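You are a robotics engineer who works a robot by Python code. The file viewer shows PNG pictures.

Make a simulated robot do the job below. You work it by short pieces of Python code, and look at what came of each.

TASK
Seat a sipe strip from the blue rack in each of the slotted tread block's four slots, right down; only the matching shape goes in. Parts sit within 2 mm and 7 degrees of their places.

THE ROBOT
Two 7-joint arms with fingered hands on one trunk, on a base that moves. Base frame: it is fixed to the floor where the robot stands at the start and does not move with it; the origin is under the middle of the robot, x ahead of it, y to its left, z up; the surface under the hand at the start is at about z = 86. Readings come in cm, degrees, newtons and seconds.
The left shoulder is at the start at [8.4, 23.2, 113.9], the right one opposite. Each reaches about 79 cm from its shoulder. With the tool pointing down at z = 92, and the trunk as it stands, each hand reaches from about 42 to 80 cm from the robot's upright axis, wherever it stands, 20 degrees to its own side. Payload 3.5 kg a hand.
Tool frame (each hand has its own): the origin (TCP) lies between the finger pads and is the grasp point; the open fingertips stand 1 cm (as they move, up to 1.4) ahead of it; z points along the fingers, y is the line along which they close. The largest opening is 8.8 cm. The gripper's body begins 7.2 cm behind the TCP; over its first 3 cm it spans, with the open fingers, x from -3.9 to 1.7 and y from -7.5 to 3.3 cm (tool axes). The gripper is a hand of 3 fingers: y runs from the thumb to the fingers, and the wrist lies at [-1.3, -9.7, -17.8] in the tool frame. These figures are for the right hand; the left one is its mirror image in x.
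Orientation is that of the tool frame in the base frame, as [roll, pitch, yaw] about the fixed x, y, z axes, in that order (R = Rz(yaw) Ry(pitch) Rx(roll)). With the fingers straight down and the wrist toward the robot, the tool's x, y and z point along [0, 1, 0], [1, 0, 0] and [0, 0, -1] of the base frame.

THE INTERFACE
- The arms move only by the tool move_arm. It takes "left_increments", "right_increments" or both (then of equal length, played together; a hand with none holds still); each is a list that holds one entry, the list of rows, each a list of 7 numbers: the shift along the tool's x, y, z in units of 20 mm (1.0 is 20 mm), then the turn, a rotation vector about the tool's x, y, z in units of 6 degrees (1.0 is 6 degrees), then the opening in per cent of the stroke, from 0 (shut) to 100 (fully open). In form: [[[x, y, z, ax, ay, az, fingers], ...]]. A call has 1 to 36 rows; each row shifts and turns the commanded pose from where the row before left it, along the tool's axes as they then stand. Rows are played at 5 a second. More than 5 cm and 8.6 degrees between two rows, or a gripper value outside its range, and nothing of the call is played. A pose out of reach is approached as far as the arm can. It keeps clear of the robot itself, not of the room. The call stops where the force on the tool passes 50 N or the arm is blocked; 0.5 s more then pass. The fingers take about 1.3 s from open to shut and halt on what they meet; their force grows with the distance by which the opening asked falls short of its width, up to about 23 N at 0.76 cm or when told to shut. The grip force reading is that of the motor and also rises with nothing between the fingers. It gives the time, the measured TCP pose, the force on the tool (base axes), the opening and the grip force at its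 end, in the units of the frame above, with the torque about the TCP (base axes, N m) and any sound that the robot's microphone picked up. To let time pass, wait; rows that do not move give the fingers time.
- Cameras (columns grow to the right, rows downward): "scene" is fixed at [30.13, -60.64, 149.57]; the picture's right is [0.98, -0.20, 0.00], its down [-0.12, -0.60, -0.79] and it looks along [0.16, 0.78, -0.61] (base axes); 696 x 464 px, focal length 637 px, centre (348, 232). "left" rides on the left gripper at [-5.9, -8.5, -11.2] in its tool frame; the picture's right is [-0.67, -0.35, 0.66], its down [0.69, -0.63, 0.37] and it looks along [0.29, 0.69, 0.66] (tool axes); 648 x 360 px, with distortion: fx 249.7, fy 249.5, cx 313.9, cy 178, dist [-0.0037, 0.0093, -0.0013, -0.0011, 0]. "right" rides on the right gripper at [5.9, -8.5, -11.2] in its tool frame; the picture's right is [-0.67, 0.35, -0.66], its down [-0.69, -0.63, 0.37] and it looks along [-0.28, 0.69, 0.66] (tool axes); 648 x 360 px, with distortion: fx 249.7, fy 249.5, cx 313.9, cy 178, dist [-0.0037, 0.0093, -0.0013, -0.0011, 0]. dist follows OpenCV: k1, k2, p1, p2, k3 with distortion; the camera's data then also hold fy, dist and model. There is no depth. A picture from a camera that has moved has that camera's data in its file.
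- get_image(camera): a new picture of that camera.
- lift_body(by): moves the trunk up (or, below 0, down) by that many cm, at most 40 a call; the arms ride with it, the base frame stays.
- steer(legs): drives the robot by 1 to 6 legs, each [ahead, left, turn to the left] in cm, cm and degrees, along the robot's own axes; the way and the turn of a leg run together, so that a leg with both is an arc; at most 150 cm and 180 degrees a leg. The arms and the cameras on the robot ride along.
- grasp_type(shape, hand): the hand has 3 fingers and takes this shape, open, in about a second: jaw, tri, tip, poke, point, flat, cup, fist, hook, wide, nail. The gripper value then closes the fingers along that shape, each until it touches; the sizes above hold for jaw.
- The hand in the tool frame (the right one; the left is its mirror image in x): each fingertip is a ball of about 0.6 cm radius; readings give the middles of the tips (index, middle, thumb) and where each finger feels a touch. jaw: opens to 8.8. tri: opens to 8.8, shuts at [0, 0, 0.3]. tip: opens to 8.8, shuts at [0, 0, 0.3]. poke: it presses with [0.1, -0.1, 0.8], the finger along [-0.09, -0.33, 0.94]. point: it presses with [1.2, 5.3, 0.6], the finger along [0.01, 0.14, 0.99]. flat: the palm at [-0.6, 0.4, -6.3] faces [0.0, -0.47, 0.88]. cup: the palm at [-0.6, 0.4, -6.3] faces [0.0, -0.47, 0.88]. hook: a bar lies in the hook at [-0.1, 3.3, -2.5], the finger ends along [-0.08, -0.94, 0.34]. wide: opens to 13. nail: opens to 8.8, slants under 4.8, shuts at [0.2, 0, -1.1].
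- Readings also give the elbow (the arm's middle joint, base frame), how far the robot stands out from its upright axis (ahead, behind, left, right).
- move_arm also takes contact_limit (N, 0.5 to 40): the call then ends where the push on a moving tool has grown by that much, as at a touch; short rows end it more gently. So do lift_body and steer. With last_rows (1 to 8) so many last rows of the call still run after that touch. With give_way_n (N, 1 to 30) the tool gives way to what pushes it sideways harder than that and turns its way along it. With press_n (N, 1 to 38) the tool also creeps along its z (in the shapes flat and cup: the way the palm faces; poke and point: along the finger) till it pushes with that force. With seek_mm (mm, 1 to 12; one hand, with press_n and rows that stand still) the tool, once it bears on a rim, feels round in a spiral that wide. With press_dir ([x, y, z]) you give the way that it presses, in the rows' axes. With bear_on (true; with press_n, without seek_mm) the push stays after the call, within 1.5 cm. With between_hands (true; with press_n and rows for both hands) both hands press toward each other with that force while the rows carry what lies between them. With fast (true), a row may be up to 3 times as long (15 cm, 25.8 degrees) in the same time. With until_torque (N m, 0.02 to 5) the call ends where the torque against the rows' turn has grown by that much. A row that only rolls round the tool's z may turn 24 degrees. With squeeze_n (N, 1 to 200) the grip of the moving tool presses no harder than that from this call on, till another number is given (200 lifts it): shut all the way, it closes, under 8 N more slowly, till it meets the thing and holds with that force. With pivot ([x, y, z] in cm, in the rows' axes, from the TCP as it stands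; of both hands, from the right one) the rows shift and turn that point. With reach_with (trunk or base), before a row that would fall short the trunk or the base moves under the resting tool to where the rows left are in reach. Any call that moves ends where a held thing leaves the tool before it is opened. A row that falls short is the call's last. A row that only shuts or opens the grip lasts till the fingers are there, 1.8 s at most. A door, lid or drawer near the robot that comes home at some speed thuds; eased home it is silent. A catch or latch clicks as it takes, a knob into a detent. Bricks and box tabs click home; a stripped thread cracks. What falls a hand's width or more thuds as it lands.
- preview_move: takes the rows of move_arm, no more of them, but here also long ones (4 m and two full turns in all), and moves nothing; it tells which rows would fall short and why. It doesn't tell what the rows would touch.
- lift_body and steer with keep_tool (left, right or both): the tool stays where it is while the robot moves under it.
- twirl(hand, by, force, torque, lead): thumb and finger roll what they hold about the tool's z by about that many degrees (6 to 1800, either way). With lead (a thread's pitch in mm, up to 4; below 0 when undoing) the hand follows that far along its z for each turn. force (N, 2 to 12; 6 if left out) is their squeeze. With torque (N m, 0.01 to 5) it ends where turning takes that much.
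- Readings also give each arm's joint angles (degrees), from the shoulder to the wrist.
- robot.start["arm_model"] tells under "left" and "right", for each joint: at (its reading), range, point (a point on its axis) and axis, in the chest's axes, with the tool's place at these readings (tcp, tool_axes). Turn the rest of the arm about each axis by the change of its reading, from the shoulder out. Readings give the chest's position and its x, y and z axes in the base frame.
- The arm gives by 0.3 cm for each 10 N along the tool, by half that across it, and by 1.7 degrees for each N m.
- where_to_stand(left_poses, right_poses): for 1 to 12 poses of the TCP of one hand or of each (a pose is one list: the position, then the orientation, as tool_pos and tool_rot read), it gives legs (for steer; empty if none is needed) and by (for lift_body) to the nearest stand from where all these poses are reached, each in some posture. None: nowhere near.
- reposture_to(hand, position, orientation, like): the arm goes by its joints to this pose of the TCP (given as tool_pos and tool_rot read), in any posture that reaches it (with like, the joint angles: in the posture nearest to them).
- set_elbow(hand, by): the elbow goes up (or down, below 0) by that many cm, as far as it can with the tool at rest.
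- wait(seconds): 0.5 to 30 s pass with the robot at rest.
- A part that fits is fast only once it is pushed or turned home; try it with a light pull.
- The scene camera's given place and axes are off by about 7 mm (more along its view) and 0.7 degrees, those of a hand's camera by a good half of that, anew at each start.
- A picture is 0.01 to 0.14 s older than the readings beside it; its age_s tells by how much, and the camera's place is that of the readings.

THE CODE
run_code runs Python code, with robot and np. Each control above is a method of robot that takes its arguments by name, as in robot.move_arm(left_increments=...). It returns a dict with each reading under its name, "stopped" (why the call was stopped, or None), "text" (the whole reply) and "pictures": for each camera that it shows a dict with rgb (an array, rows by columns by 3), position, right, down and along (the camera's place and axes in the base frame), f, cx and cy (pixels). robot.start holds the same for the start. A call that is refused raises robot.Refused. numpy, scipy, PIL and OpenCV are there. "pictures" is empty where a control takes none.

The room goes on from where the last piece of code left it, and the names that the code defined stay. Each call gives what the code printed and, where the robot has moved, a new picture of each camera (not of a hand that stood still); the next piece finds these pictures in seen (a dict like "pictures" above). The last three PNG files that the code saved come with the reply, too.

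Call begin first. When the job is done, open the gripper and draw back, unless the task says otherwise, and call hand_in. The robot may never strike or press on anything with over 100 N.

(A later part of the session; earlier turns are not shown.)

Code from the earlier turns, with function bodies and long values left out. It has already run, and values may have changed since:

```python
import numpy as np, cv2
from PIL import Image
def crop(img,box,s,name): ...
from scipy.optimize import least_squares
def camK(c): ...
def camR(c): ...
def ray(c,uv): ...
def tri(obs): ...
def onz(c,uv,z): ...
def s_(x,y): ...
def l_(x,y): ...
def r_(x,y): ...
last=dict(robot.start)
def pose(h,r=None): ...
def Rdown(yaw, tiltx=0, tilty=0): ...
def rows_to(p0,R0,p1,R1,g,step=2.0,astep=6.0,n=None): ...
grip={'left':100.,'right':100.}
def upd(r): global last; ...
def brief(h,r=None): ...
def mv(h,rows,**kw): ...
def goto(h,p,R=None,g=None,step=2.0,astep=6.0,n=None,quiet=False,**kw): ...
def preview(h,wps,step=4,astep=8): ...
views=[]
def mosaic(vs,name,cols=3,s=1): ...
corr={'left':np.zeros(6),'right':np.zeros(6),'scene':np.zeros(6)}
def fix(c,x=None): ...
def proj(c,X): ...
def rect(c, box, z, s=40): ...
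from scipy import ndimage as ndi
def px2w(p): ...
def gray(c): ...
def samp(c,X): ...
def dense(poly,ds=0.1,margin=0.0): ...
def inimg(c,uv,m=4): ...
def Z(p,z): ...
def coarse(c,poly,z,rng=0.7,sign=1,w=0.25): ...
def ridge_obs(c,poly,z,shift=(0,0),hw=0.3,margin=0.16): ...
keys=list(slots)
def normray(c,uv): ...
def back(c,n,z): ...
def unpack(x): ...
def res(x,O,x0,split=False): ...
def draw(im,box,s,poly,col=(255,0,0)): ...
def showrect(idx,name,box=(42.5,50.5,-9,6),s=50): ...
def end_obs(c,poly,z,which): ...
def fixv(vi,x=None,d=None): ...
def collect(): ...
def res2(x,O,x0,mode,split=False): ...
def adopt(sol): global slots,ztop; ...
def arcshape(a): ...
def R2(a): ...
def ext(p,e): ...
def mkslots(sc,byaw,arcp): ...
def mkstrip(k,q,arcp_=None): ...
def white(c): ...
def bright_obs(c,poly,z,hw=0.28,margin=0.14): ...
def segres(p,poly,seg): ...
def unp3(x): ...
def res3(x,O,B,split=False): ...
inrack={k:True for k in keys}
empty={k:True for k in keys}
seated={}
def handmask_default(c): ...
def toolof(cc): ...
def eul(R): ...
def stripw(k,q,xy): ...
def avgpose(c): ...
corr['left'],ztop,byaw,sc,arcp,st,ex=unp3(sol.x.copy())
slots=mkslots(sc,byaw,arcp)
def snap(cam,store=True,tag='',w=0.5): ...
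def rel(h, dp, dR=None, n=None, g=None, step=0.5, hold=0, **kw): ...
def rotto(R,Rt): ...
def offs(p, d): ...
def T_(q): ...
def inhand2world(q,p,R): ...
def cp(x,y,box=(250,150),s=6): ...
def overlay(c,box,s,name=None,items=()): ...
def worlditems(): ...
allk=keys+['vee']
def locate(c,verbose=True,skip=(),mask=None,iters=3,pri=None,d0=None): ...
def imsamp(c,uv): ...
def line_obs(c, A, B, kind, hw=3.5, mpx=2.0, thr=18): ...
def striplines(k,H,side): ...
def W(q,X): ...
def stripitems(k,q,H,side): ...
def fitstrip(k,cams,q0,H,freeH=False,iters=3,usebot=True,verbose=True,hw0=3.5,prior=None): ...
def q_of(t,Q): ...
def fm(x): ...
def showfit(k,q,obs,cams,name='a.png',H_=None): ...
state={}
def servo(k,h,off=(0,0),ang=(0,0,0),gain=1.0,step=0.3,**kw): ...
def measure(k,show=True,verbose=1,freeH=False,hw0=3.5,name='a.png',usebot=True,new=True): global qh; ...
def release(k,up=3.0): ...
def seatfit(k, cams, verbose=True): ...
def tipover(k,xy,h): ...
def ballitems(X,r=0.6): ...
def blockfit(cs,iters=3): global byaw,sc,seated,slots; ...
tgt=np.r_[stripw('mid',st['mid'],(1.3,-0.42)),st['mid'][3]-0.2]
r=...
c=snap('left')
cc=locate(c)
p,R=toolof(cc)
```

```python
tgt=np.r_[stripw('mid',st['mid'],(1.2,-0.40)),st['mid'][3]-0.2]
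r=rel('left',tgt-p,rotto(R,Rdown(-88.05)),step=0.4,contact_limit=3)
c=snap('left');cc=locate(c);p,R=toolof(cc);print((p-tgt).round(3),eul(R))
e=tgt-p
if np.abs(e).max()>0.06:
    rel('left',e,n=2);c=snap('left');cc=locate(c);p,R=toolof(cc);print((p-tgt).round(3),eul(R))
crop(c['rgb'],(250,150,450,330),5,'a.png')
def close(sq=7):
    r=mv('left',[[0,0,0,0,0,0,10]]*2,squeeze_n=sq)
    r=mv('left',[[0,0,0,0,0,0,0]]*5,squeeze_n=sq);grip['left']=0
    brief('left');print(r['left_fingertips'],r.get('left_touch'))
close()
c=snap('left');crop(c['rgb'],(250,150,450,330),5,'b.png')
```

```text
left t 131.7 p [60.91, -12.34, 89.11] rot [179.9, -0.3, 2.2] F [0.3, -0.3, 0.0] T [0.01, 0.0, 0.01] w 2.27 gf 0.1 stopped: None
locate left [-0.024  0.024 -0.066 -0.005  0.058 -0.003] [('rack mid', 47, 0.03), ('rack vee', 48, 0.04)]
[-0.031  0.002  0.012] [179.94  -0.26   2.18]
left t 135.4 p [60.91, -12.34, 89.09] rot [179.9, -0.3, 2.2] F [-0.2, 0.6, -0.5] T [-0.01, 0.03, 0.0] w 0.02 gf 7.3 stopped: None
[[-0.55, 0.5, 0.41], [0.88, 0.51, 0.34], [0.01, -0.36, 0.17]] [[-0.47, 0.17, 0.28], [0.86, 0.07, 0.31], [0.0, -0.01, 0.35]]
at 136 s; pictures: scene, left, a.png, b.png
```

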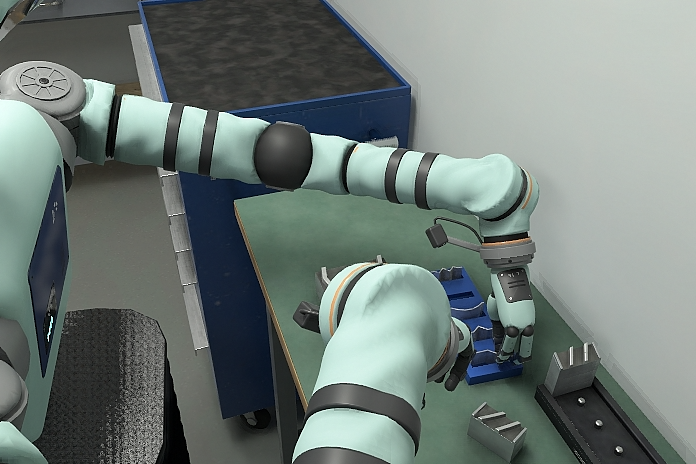

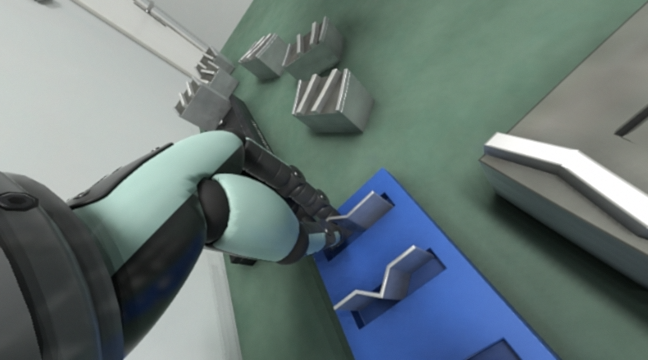

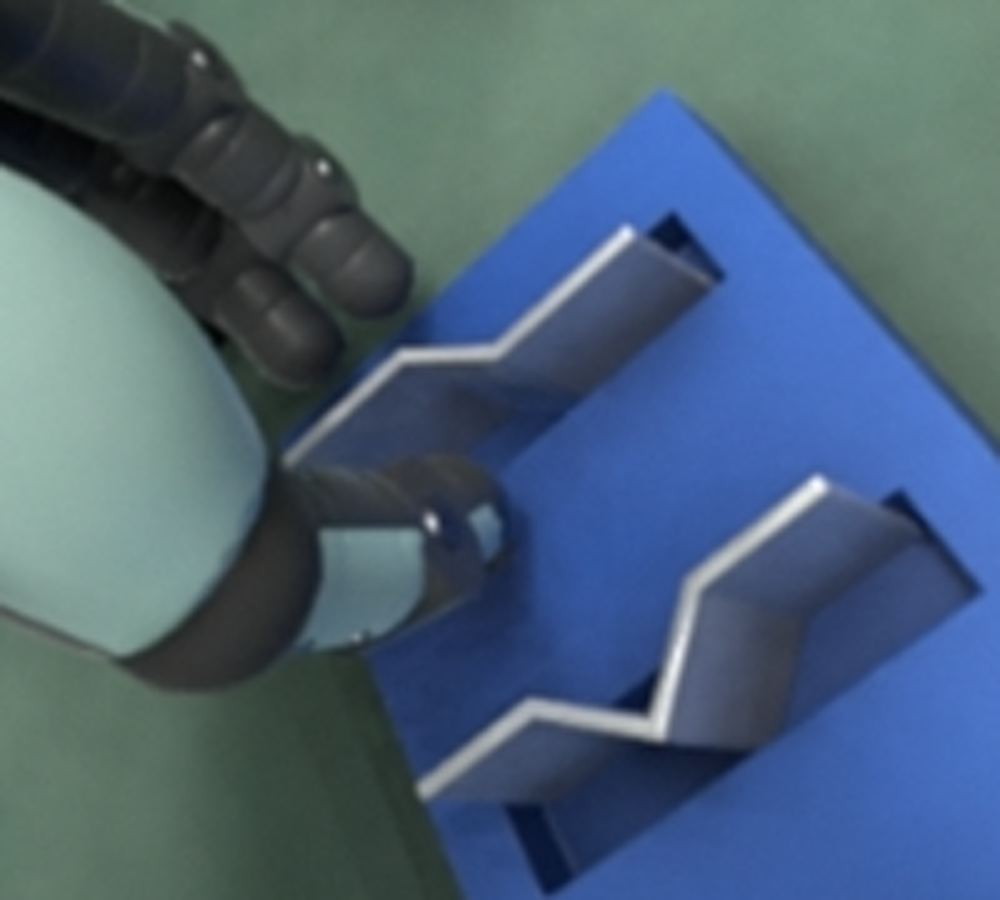

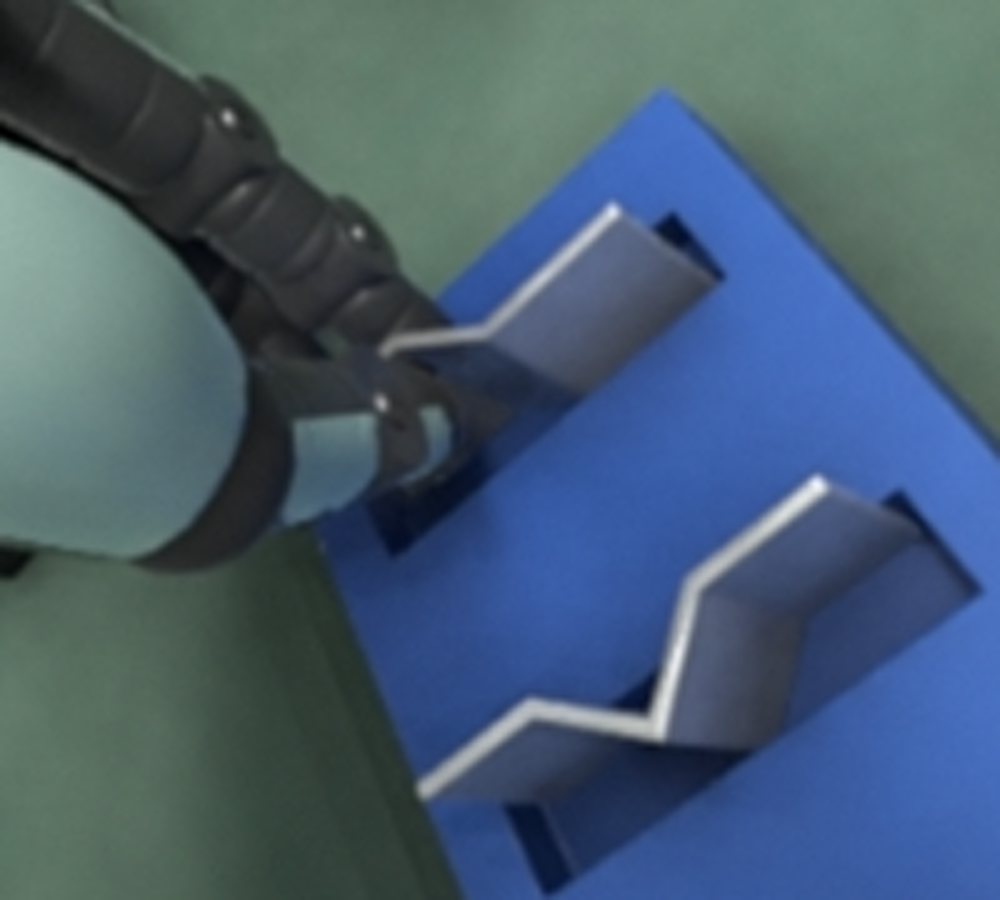

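```python
inrack['mid']=False
r=rel('left',[0,0,1.2],step=0.15,contact_limit=4)
r=rel('left',[0,0,5.2],step=0.5,contact_limit=4);print(r['left_fingertips'],r.get('left_touch'))
c=snap('left');crop(c['rgb'],(250,150,450,330),5,'a.png')
goto('right',[47,-21,95.5],Rdown(40),step=1.5,contact_limit=5)
pt=np.r_[sc['mid']+R2(byaw)@[1.2,-0.3],95.5]
goto('left',pt,Rdown(-90+byaw-3),step=1.0)
goto('left',pt-[0,0,1.8],Rdown(-90+byaw-3),step=0.5,contact_limit=3)
print(last['left_fingertips'],last.get('left_touch'))
qh=np.array([-1.2,0.25,0.25,2,1,3.])
state['dr']=np.zeros(6)
measure('mid',verbose=2,hw0=7,name='b.png')
```

```text
left t 138.1 p [60.82, -12.27, 90.23] rot [179.9, -0.3, 2.2] F [0.1, -0.6, -0.6] T [-0.01, 0.02, 0.01] w 0.02 gf 7.2 stopped: None
left t 140.7 p [60.91, -12.36, 95.42] rot [180.0, -0.4, 2.2] F [-1.1, 0.3, -1.4] T [0.02, 0.03, -0.01] w 0.02 gf 7.0 stopped: None
[[-0.5, 0.5, 0.32], [0.88, 0.51, 0.34], [0.01, -0.36, 0.17]] [[-0.48, 0.12, 0.2], [0.91, 0.13, 0.3], [-0.03, 0.02, 0.3]]
right t 143.7 p [47.04, -20.98, 95.48] rot [-179.9, -0.2, 129.7] F [-0.2, -0.9, 0.1] T [0.02, -0.02, 0.02] w 2.77 gf 0.1 stopped: None
left t 147.6 p [48.55, -7.58, 95.47] rot [-179.9, 0.2, 4.3] F [0.4, -0.3, -0.7] T [-0.02, 0.0, -0.04] w 0.02 gf 6.8 stopped: None
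left t 149.0 p [48.85, -7.58, 93.69] rot [-179.9, 0.2, 4.3] F [-0.3, 0.4, -0.7] T [0.01, 0.02, 0.01] w 0.02 gf 7.2 stopped: None
[[-0.5, 0.5, 0.32], [0.88, 0.51, 0.34], [0.01, -0.36, 0.17]] [[-0.41, 0.13, 0.3], [0.91, 0.11, 0.36], [0.0, -0.12, 0.32]]
locate left [ 0.011  0.062 -0.025 -0.04  -0.171 -0.099] [('slot zig', 14, 0.05), ('seat off', 47, 0.05), ('slot mid', 49, 0.09), ('rack vee', 48, 0.04)]
locate right [ 0.296  0.046  0.038  0.127 -0.095 -0.246] [('rack arc', 21, 0.35), ('slot zig', 17, 0.05), ('seat off', 45, 0.4), ('slot mid', 49, 0.08), ('rack vee', 42, 0.1)]
strip [47.718 -7.395 93.996  4.829  0.364  5.67   2.48 ] sd [0.009 0.006 0.007 0.154 0.249 0.212 0.6  ]
[('l', 'top0', 33, -0.01), ('l', 'top1', 14, 0.99), ('l', 'end', 5, -0.4), ('l', 'bot0', 30, -0.12), ('l', 'bot1', 5, -0.25), ('l', 'bot2', 13, -0.17), ('r', 'top0', 24, -0.4), ('r', 'top1', 14, 0.05), ('r', 'end', 22, -0.08), ('r', 'bot0', 17, 0.15), ('r', 'bot1', 13, 0.3), ('r', 'bot2', 2, 0.78)]
bottom mid [0.236 0.206 1.802] near [0.247 0.27  1.841] far [0.225 0.141 1.763] ang [ 4.84  0.06 -1.52] | inhand [-1.13  0.24  0.28  4.84  0.07  1.25] tool [48.866 -7.549 93.715] [179.99   0.11   4.43] meanF [0.12, 0.06, -0.11]
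at 150 s; pictures: scene, right, left, a.png, b.png
```

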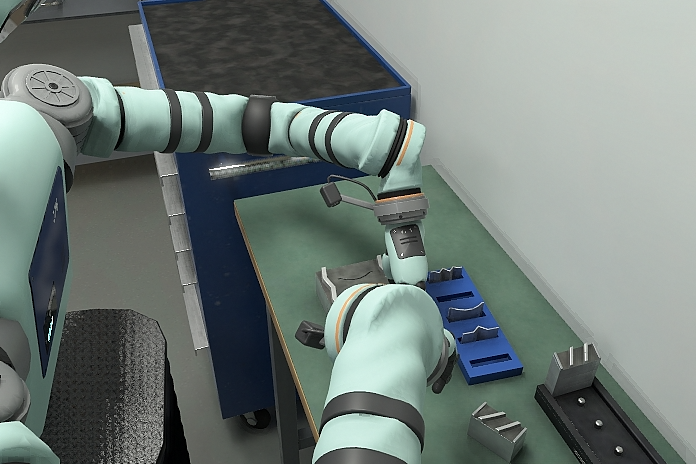

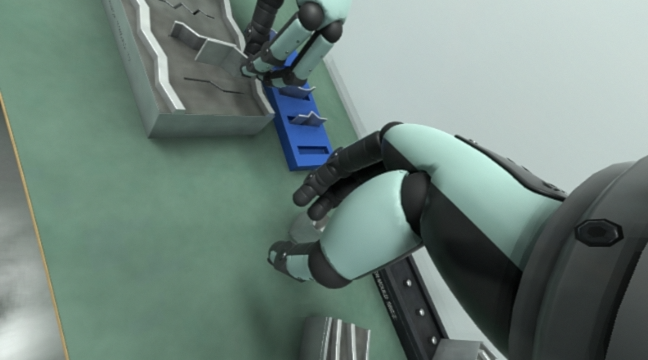

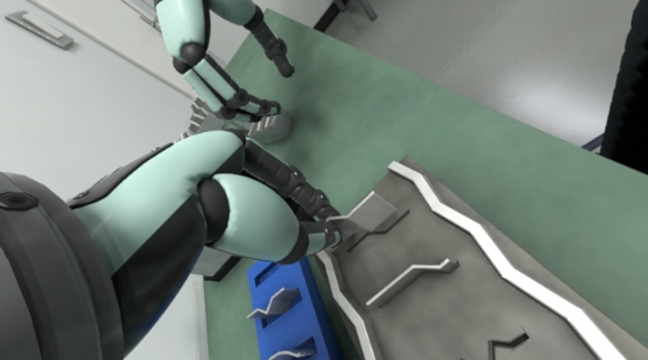

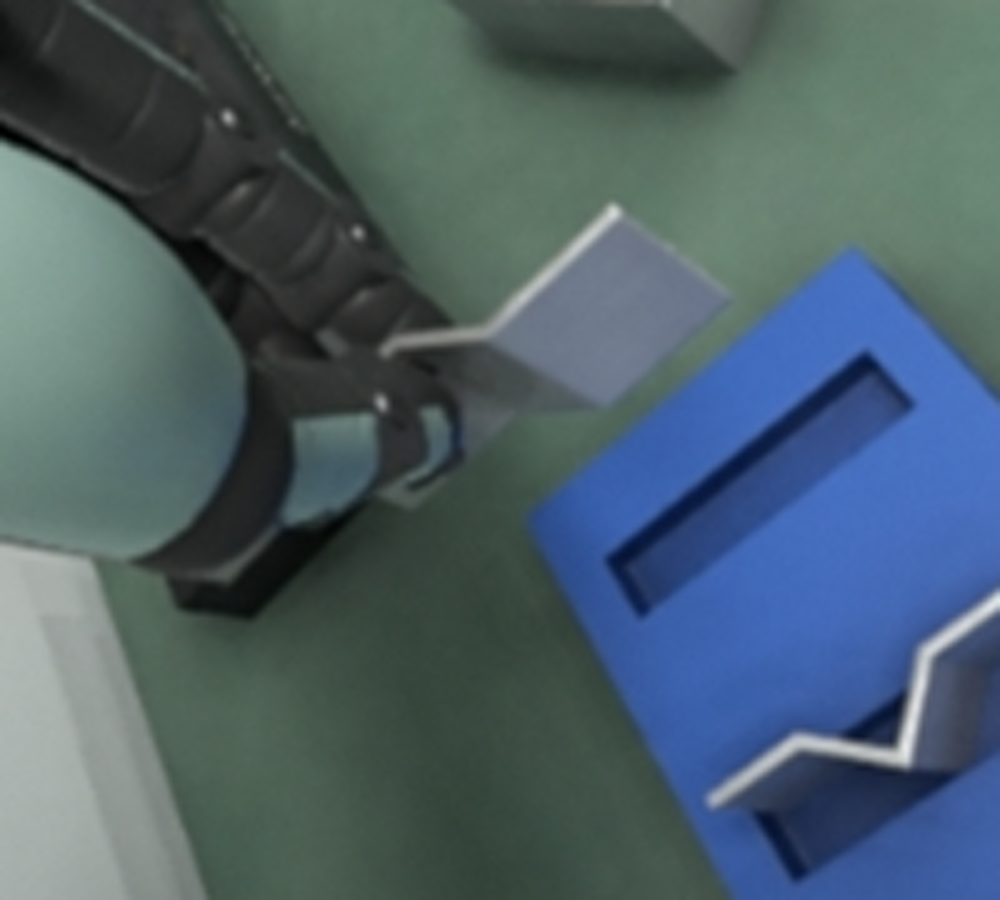

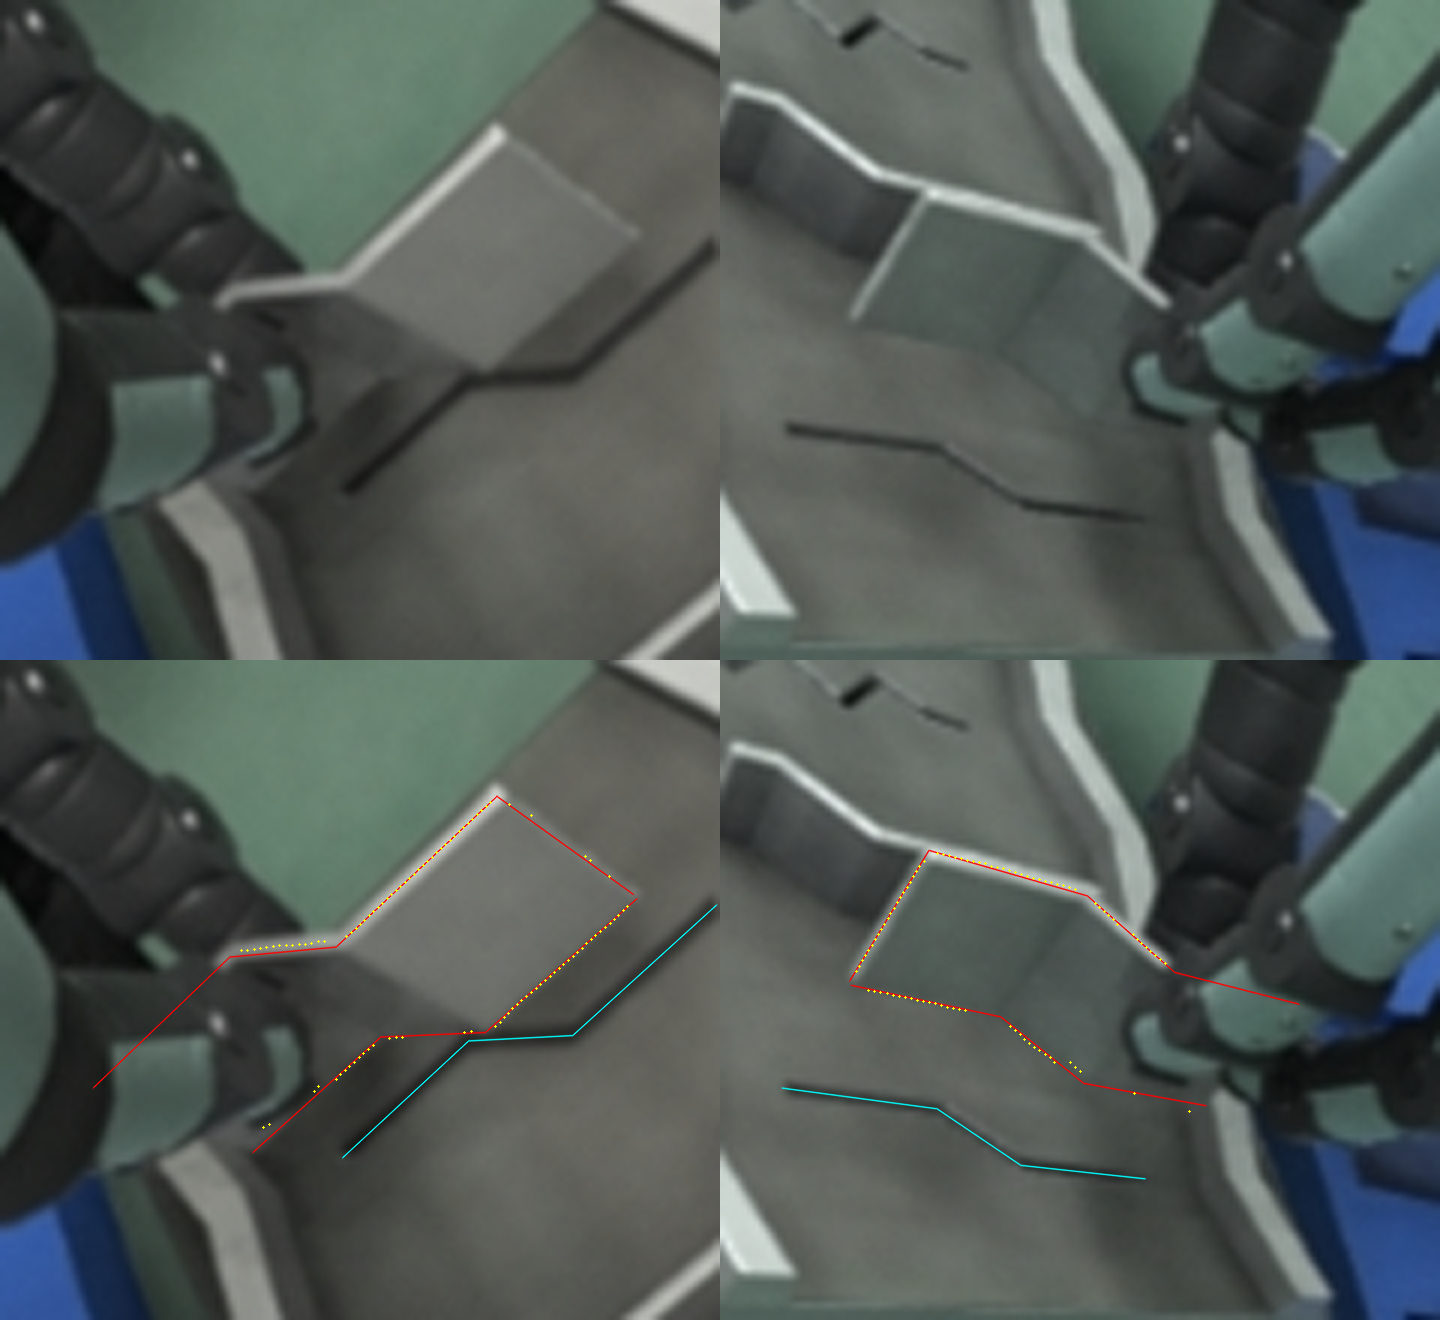

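```python
sc0={'arc':np.array([45.989,4.397]),'zig':np.array([46.484,0.431]),'off':np.array([46.984,-3.534]),'mid':np.array([47.472,-7.495])};byaw0=7.1194
cen0=np.mean(list(sc0.values()),0)
def rectb(c,z,cen,yaw,s=45):
    xs=np.arange(-5.5,5.5,1/s);ys=np.arange(10,-10,-1/s);X,Y=np.meshgrid(xs,ys)
    Pw=np.c_[X.ravel(),Y.ravel()]@R2(yaw).T+cen
    uv=proj(c,Z(Pw,z)).astype(np.float32).reshape(*X.shape,2);return cv2.remap(c['rgb'],uv[...,0],uv[...,1],cv2.INTER_CUBIC)
Image.fromarray(np.hstack([rectb(fixv(i),ztop+0.4,cen0,byaw0) for i in [8,10,11,14]])).save('a.png')
```

```text
at 150 s; pictures: a.png
```

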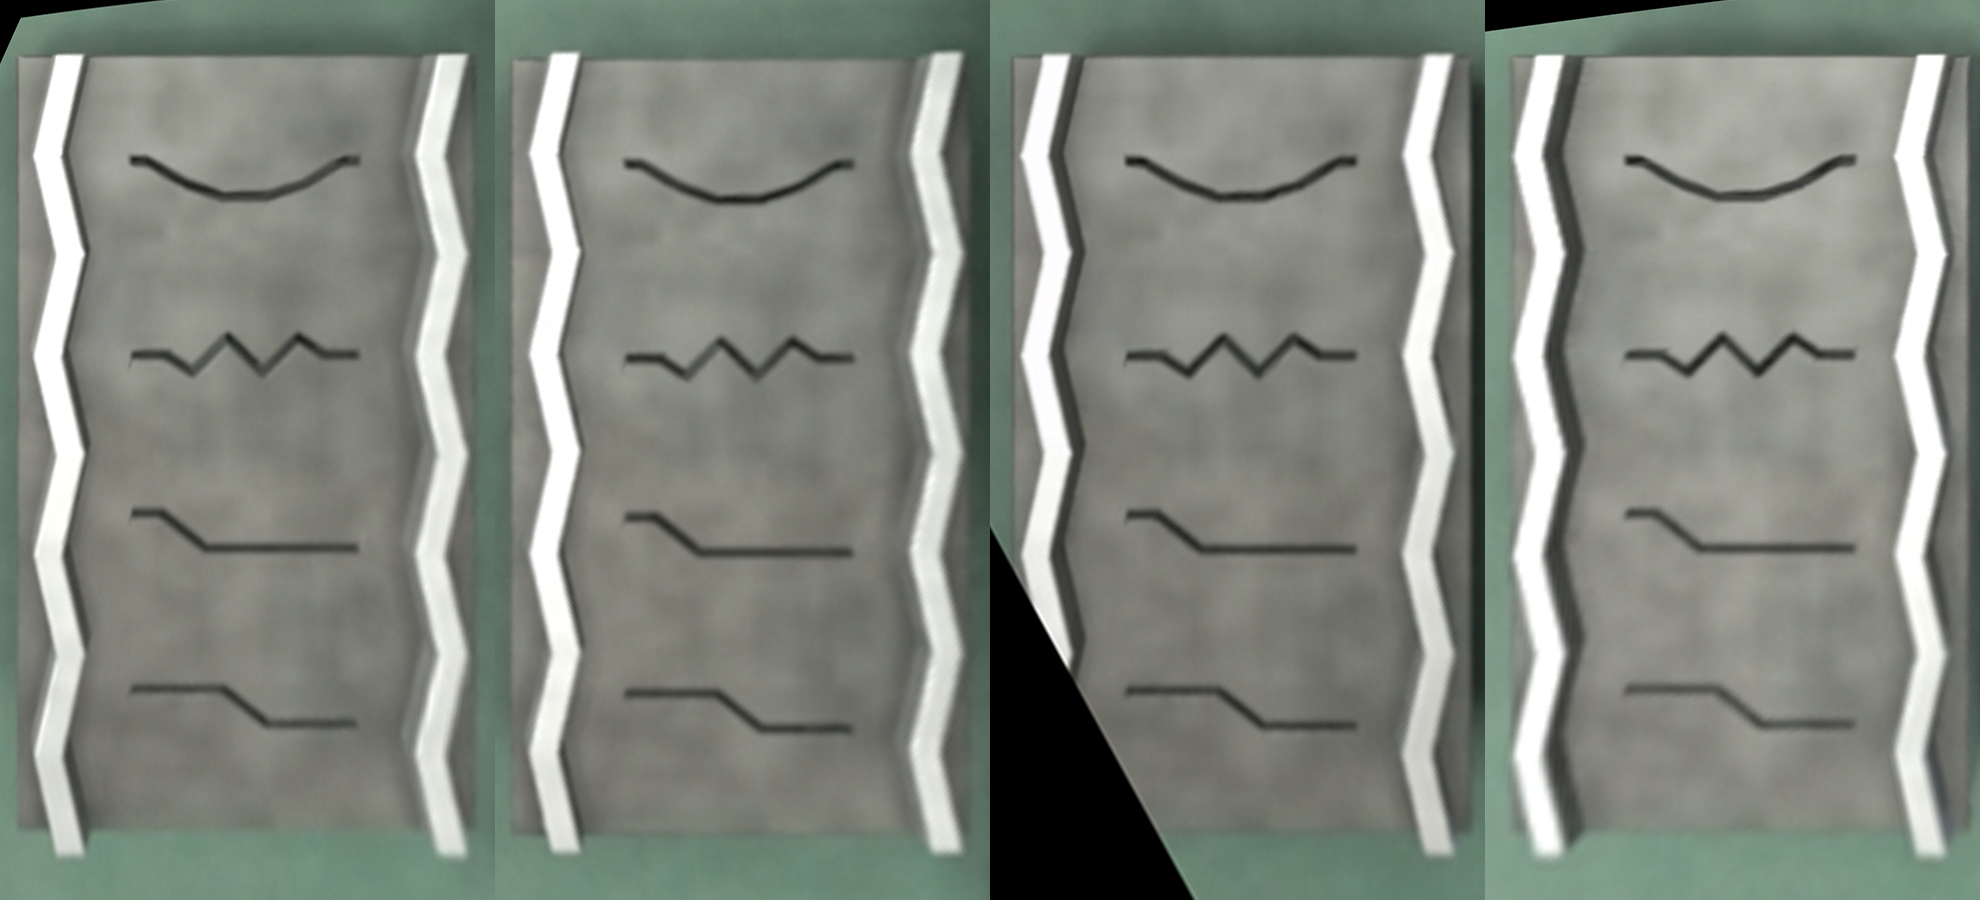

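```python
def ribs_local(x):
    ys=np.linspace(x[0],x[1],9);z=np.array([1,-1]*5)[:9]*x[2]
    return [np.c_[x[3]+z,ys],np.c_[x[4]+z,ys]]
ribp=np.array([8.8,-8.95,0.22,-4.2,4.28,0.4])
def rib_obs(c,poly,z,hw=0.6):
    obs=[];s=np.linspace(-hw,hw,61)
    for i,p,n in dense(poly,0.25,0.35):
        uv=proj(c,Z(p+s[:,None]*n,z))
        if not inimg(c,uv).all():continue
        g=ndi.map_coordinates(gray(c),[uv[:,1],uv[:,0]],order=1);dg=ndi.gaussian_filter1d(g,1.5,order=1,mode='nearest')
        a=dg[:30].argmax();b=30+dg[30:].argmin()
        if a<2 or b>58 or g[27:34].mean()-max(g[:3].mean(),g[-3:].mean())<30:continue
        def cen(j,sg):
            lo=max(0,j-7);hi=min(61,j+8);w=np.clip(sg*dg[lo:hi]-0.5*sg*dg[j],0,None);return (w*s[lo:hi]).sum()/w.sum()
        sa,sb=cen(a,1),cen(b,-1)
        if abs(sb-sa-0.63)>0.12:continue
        obs.append((i,proj(c,Z(p+(sa+sb)/2*n,z))[0],sb-sa))
    return obs
for it in range(2):
    Rb_=[]
    for vi in [0,1,2,3,5,6,8,9,10,11,12,13,14,15]:
        c=fixv(vi)
        for j,pl in enumerate(ribs_local(ribp)):
            ob=rib_obs(c,pl@R2(byaw0).T+cen0,ztop+ribp[5])
            if len(ob)>8:Rb_.append((c,j,np.array([o[0] for o in ob]),normray(c,[o[1] for o in ob]),np.median([o[2] for o in ob])))
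    def fr(x,split=False):
        pl=[p@R2(byaw0).T+cen0 for p in ribs_local(x)];rr=[]
        for c,j,seg,n,_ in Rb_:
            p,t=back(c,n,ztop+x[5]);rr.append(segres(p,pl[j],seg)*250/t)
        return rr if split else np.concatenate(rr)
    so=least_squares(fr,ribp,loss='cauchy',f_scale=.2);ribp=so.x;print(ribp.round(3),np.median(abs(so.fun)))
print([(o[1],len(r),round(float(np.median(r)),2),round(float(o[4]),2)) for o,r in zip(Rb_,fr(ribp,True))])
def ribs():
    cen=np.mean([sc[k] for k in keys],0);return [p@R2(byaw).T+cen for p in ribs_local(ribp)]
def gather(cc,skip=(),mask=None):
    obs=[];L_=[]
    for k in allk:
        if empty[k] and ('slot',k) not in skip:L_.append((slots[k],ztop,ridge_obs(cc,slots[k],ztop,margin=.14),'slot '+k,1.))
        if inrack[k] and ('rack',k) not in skip:
            p=mkstrip(k,st[k]);L_.append((p,st[k][3],bright_obs(cc,p,st[k][3],hw=0.28 if cc['cam']=='left' else 0.42),'rack '+k,.7))
        if k in seated and ('seat',k) not in skip:
            p=mkstrip(k,seated[k]);L_.append((p,seated[k][3],bright_obs(cc,p,seated[k][3],hw=0.28 if cc['cam']=='left' else 0.35),'seat '+k,.7))
    for j,p in enumerate(ribs()):L_.append((p,ztop+ribp[5],rib_obs(cc,p,ztop+ribp[5]),'rib%d'%j,1.))
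    for p,z,ob,nm,w in L_:
        if mask is not None:ob=[o for o in ob if not mask[int(round(o[1][1])),int(round(o[1][0]))]]
        if len(ob)>=8:obs.append((p,z,np.array([o[0] for o in ob]),normray(cc,[o[1] for o in ob]),nm,w))
    return obs
def locate(c,verbose=True,skip=(),mask=None,iters=3,pri=None,d0=None):
    gray(c);white(c);d=np.zeros(6) if d0 is None else d0.copy()
    if pri is None:pri=np.array([.04,.04,.04,.07,.07,.07]) if c['cam']=='left' else np.array([.12,.12,.12,.2,.2,.2])
    for it in range(iters):
        obs=gather(fix(c,corr[c['cam']]+d),skip,mask)
        def f(x,split=False):
            cc=fix(c,corr[c['cam']]+x);rr=[]
            for p,z,seg,n,nm,w in obs:
                q,t=back(cc,n,z);rr.append(segres(q,p,seg)*c['f']/t*w)
            return rr if split else np.concatenate(rr+[x/pri*0.15])
        d=least_squares(f,d,loss='cauchy',f_scale=0.6 if it==0 else 0.15).x
    if verbose:print('locate',c['cam'],d.round(3),[(o[4],len(r),round(float(np.median(np.abs(r))),2)) for o,r in zip(obs,f(d,True))])
    cc=fix(c,corr[c['cam']]+d);cc['d']=d
    return cc
state['ccl']=locate(views[-2]);state['ccr']=locate(views[-1],skip=[('seat','off')],d0=state['dr']);state['dr']=state['ccr']['d']
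measure('mid',verbose=2,new=False,name='b.png')
```

```text
[ 8.78  -8.788  0.249 -4.185  4.208  0.603] 0.06668521095430778
[ 8.779 -8.789  0.249 -4.185  4.208  0.603] 0.06667995283329406
[(0, 56, -0.07, 0.63), (1, 56, 0.01, 0.65), (0, 56, -0.05, 0.6), (1, 51, 0.18, 0.64), (0, 42, -0.04, 0.59), (1, 15, 0.02, 0.63), (0, 21, 0.31, 0.57), (1, 26, -0.36, 0.59), (0, 18, 0.07, 0.58), (1, 35, 0.04, 0.58), (0, 34, -0.0, 0.6), (1, 50, -0.04, 0.59), (0, 56, -0.06, 0.6), (1, 56, 0.02, 0.63), (0, 32, -0.08, 0.59), (1, 56, 0.05, 0.63), (0, 56, -0.06, 0.6), (1, 56, -0.05, 0.65), (0, 35, 0.03, 0.57), (1, 56, 0.03, 0.61), (0, 56, 0.09, 0.6), (1, 53, -0.08, 0.61), (0, 40, 0.11, 0.6), (1, 49, -0.03, 0.64), (0, 56, 0.04, 0.62), (1, 56, -0.08, 0.61), (0, 42, 0.05, 0.6), (1, 40, 0.05, 0.63)]
locate left [ 0.014  0.065 -0.023 -0.028 -0.168 -0.098] [('slot zig', 14, 0.07), ('seat off', 47, 0.03), ('slot mid', 49, 0.08), ('rack vee', 48, 0.03), ('rib0', 39, 0.03), ('rib1', 22, 0.07)]
locate right [0.072 0.094 0.039 0.186 0.241 0.052] [('rack arc', 21, 0.2), ('slot zig', 17, 0.05), ('slot mid', 49, 0.08), ('rack vee', 43, 0.11), ('rib0', 28, 0.04), ('rib1', 28, 0.1)]
strip [47.668 -7.424 93.984  5.006  0.107  5.218  2.48 ] sd [0.008 0.005 0.006 0.157 0.21  0.202 0.6  ]
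[('l', 'top0', 33, -0.03), ('l', 'top1', 14, 0.22), ('l', 'top2', 2, -0.02), ('l', 'end', 5, 0.33), ('l', 'bot0', 30, -0.07), ('l', 'bot1', 6, -0.78), ('l', 'bot2', 24, -0.43), ('r', 'top0', 24, -0.39), ('r', 'top1', 14, 0.07), ('r', 'end', 22, -0.06), ('r', 'bot0', 17, 0.09), ('r', 'bot1', 12, 0.26), ('r', 'bot2', 3, 0.0)]
bottom mid [0.195 0.19  1.79 ] near [0.21  0.274 1.82 ] far [0.18  0.106 1.76 ] ang [ 5.   -0.21 -1.97] | inhand [-1.18  0.22  0.27  5.02 -0.2   0.8 ] tool [48.864 -7.55  93.711] [179.99   0.11   4.42] meanF [0.12, 0.06, -0.11]
at 150 s; pictures: b.png
```

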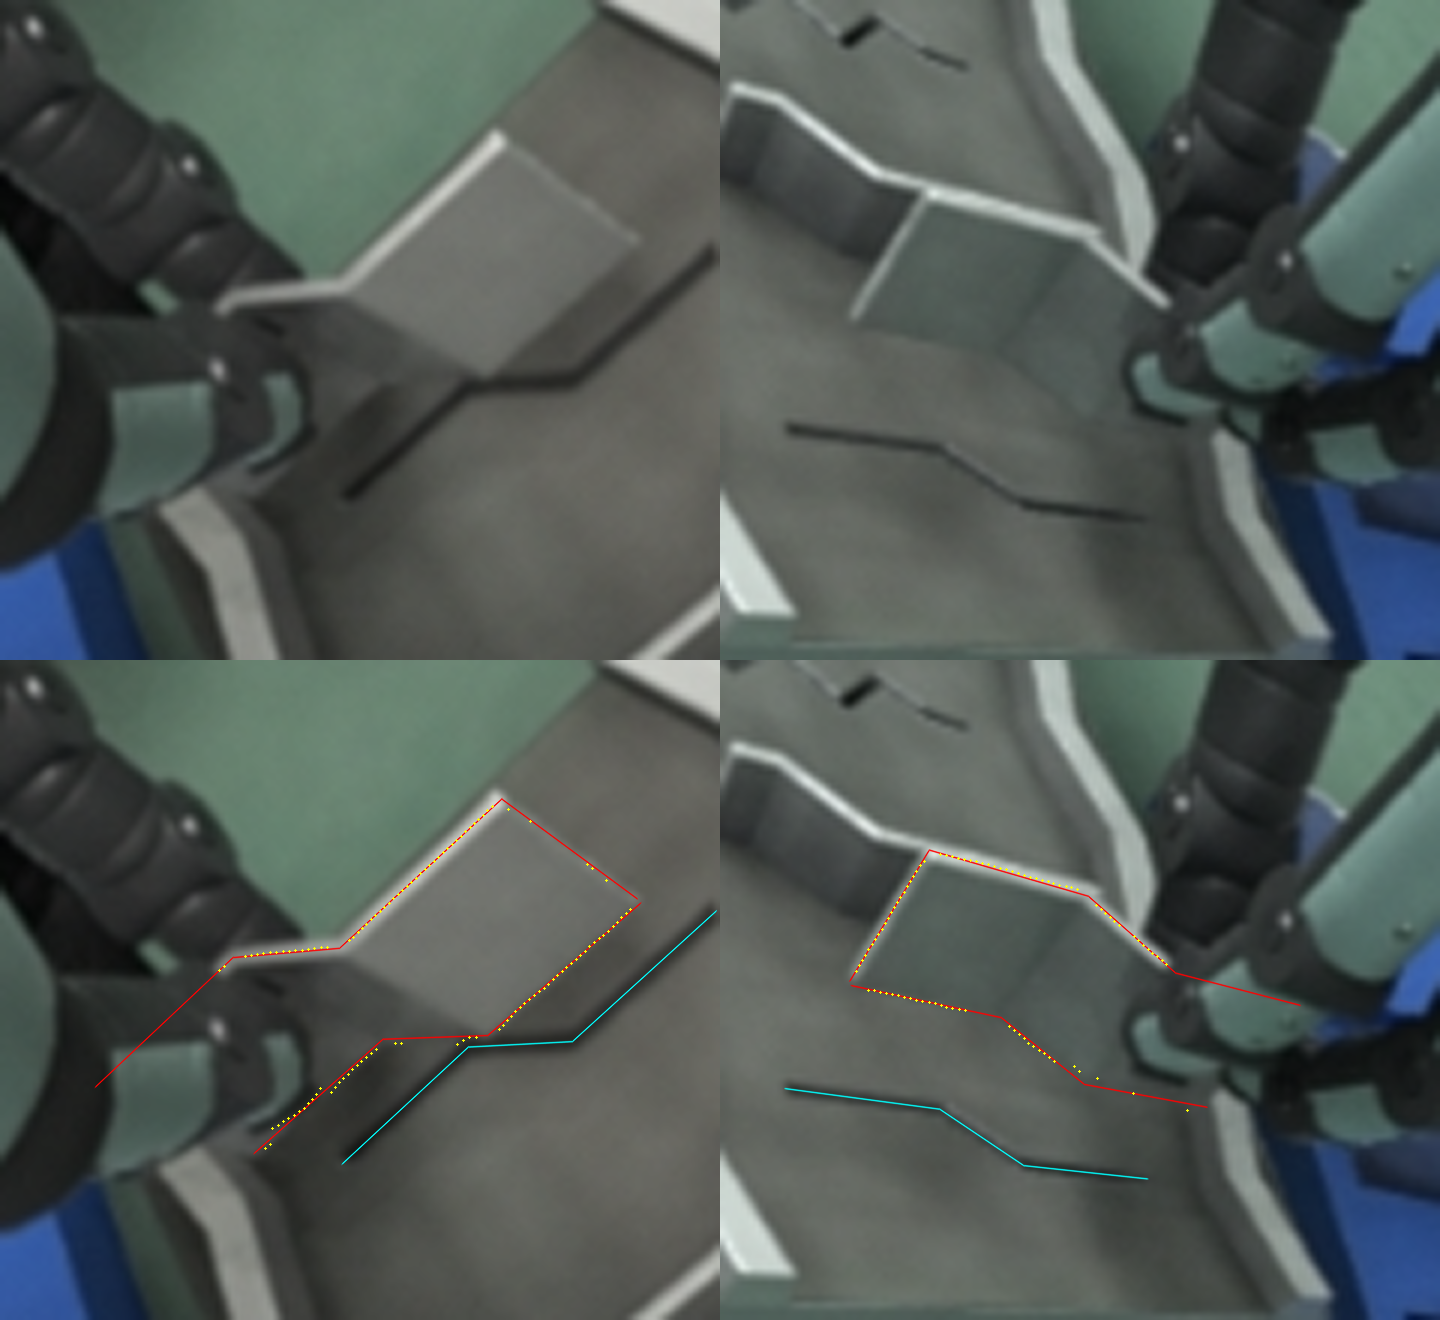

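```python
servo('mid',0.8,ang=(0,-1.0,0),contact_limit=2.5)
measure('mid',verbose=2,name='a.png',freeH=True)
servo('mid',0.3,ang=(0,-1.0,0),contact_limit=2.5)
measure('mid',verbose=2,name='b.png')
```

```text
servo [-0.217  0.016 -0.941] [-4.88 -1.41  1.92]
left t 150.8 p [48.72, -7.66, 92.75] rot [174.8, -0.7, 6.1] F [-0.3, -0.2, 0.0] T [-0.02, 0.0, 0.01] w 0.02 gf 6.8 stopped: None
locate left [ 0.015  0.005 -0.092  0.054 -0.233 -0.062] [('seat off', 47, 0.03), ('slot mid', 36, 0.19), ('rack vee', 48, 0.05), ('rib0', 36, 0.05), ('rib1', 20, 0.06)]
locate right [0.094 0.057 0.009 0.081 0.212 0.035] [('rack arc', 28, 0.09), ('slot zig', 16, 0.09), ('seat off', 47, 0.07), ('slot mid', 32, 0.12), ('rack vee', 46, 0.17), ('rib0', 28, 0.03), ('rib1', 17, 0.16)]
strip [47.525 -7.434 93.064 -0.363 -1.041  6.874  2.481] sd [0.005 0.004 0.005 0.169 0.176 0.161 0.01 ]
[('l', 'top0', 33, -0.02), ('l', 'top1', 14, 0.16), ('l', 'top2', 2, -0.13), ('l', 'end', 24, 0.1), ('l', 'bot0', 28, 0.19), ('l', 'bot1', 5, -0.58), ('l', 'bot2', 11, -0.31), ('r', 'top0', 23, -0.05), ('r', 'top1', 15, 0.07), ('r', 'top2', 2, 0.92), ('r', 'end', 21, 0.06), ('r', 'bot0', 21, 0.02), ('r', 'bot1', 14, 0.05)]
bottom mid [ 0.083 -0.037  0.862] near [ 0.086 -0.023  0.814] far [ 0.081 -0.051  0.909] ang [-0.43 -1.02 -0.32] | inhand [-1.18  0.22  0.28  4.94 -0.22  0.68] tool [48.732 -7.546 92.827] [174.65  -0.83   6.19] meanF [-0.41, -0.44, -0.13]
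servo [-0.084  0.017 -0.564] [0.42 0.07 0.32]
left t 152.0 p [48.64, -7.56, 92.18] rot [175.4, -0.9, 6.1] F [0.4, -0.2, -0.4] T [0.0, 0.01, -0.03] w 0.02 gf 6.7 stopped: None
locate left [ 0.025  0.004 -0.036  0.055 -0.242 -0.028] [('seat off', 47, 0.04), ('slot mid', 46, 0.32), ('rack vee', 48, 0.04), ('rib0', 36, 0.06), ('rib1', 19, 0.08)]
locate right [0.086 0.052 0.022 0.078 0.199 0.057] [('rack arc', 31, 0.09), ('slot zig', 16, 0.05), ('seat off', 43, 0.05), ('rack vee', 44, 0.21), ('rib0', 28, 0.04), ('rib1', 15, 0.11)]
strip [47.389 -7.383 92.445 -0.563 -1.203  7.407  2.48 ] sd [0.005 0.004 0.005 0.156 0.188 0.162 0.6  ]
[('l', 'top0', 33, -0.02), ('l', 'top1', 15, 0.11), ('l', 'end', 16, 0.14), ('l', 'bot0', 27, -0.01), ('l', 'bot1', 3, 1.14), ('l', 'bot2', 13, -0.21), ('r', 'top0', 23, -0.03), ('r', 'top1', 15, -0.01), ('r', 'end', 17, 0.05), ('r', 'bot0', 17, 0.91), ('r', 'bot1', 7, 1.31), ('r', 'bot2', 15, 0.37)]
bottom mid [-0.039  0.021  0.242] near [-0.04   0.012  0.187] far [-0.038  0.031  0.298] ang [-0.64 -1.16  0.22] | inhand [-1.21  0.22  0.25  4.16 -0.22  1.24] tool [48.625 -7.487 92.236] [175.23  -1.     6.17] meanF [-0.19, -0.1, -0.31]
at 152 s; pictures: scene, left, a.png, b.png
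```

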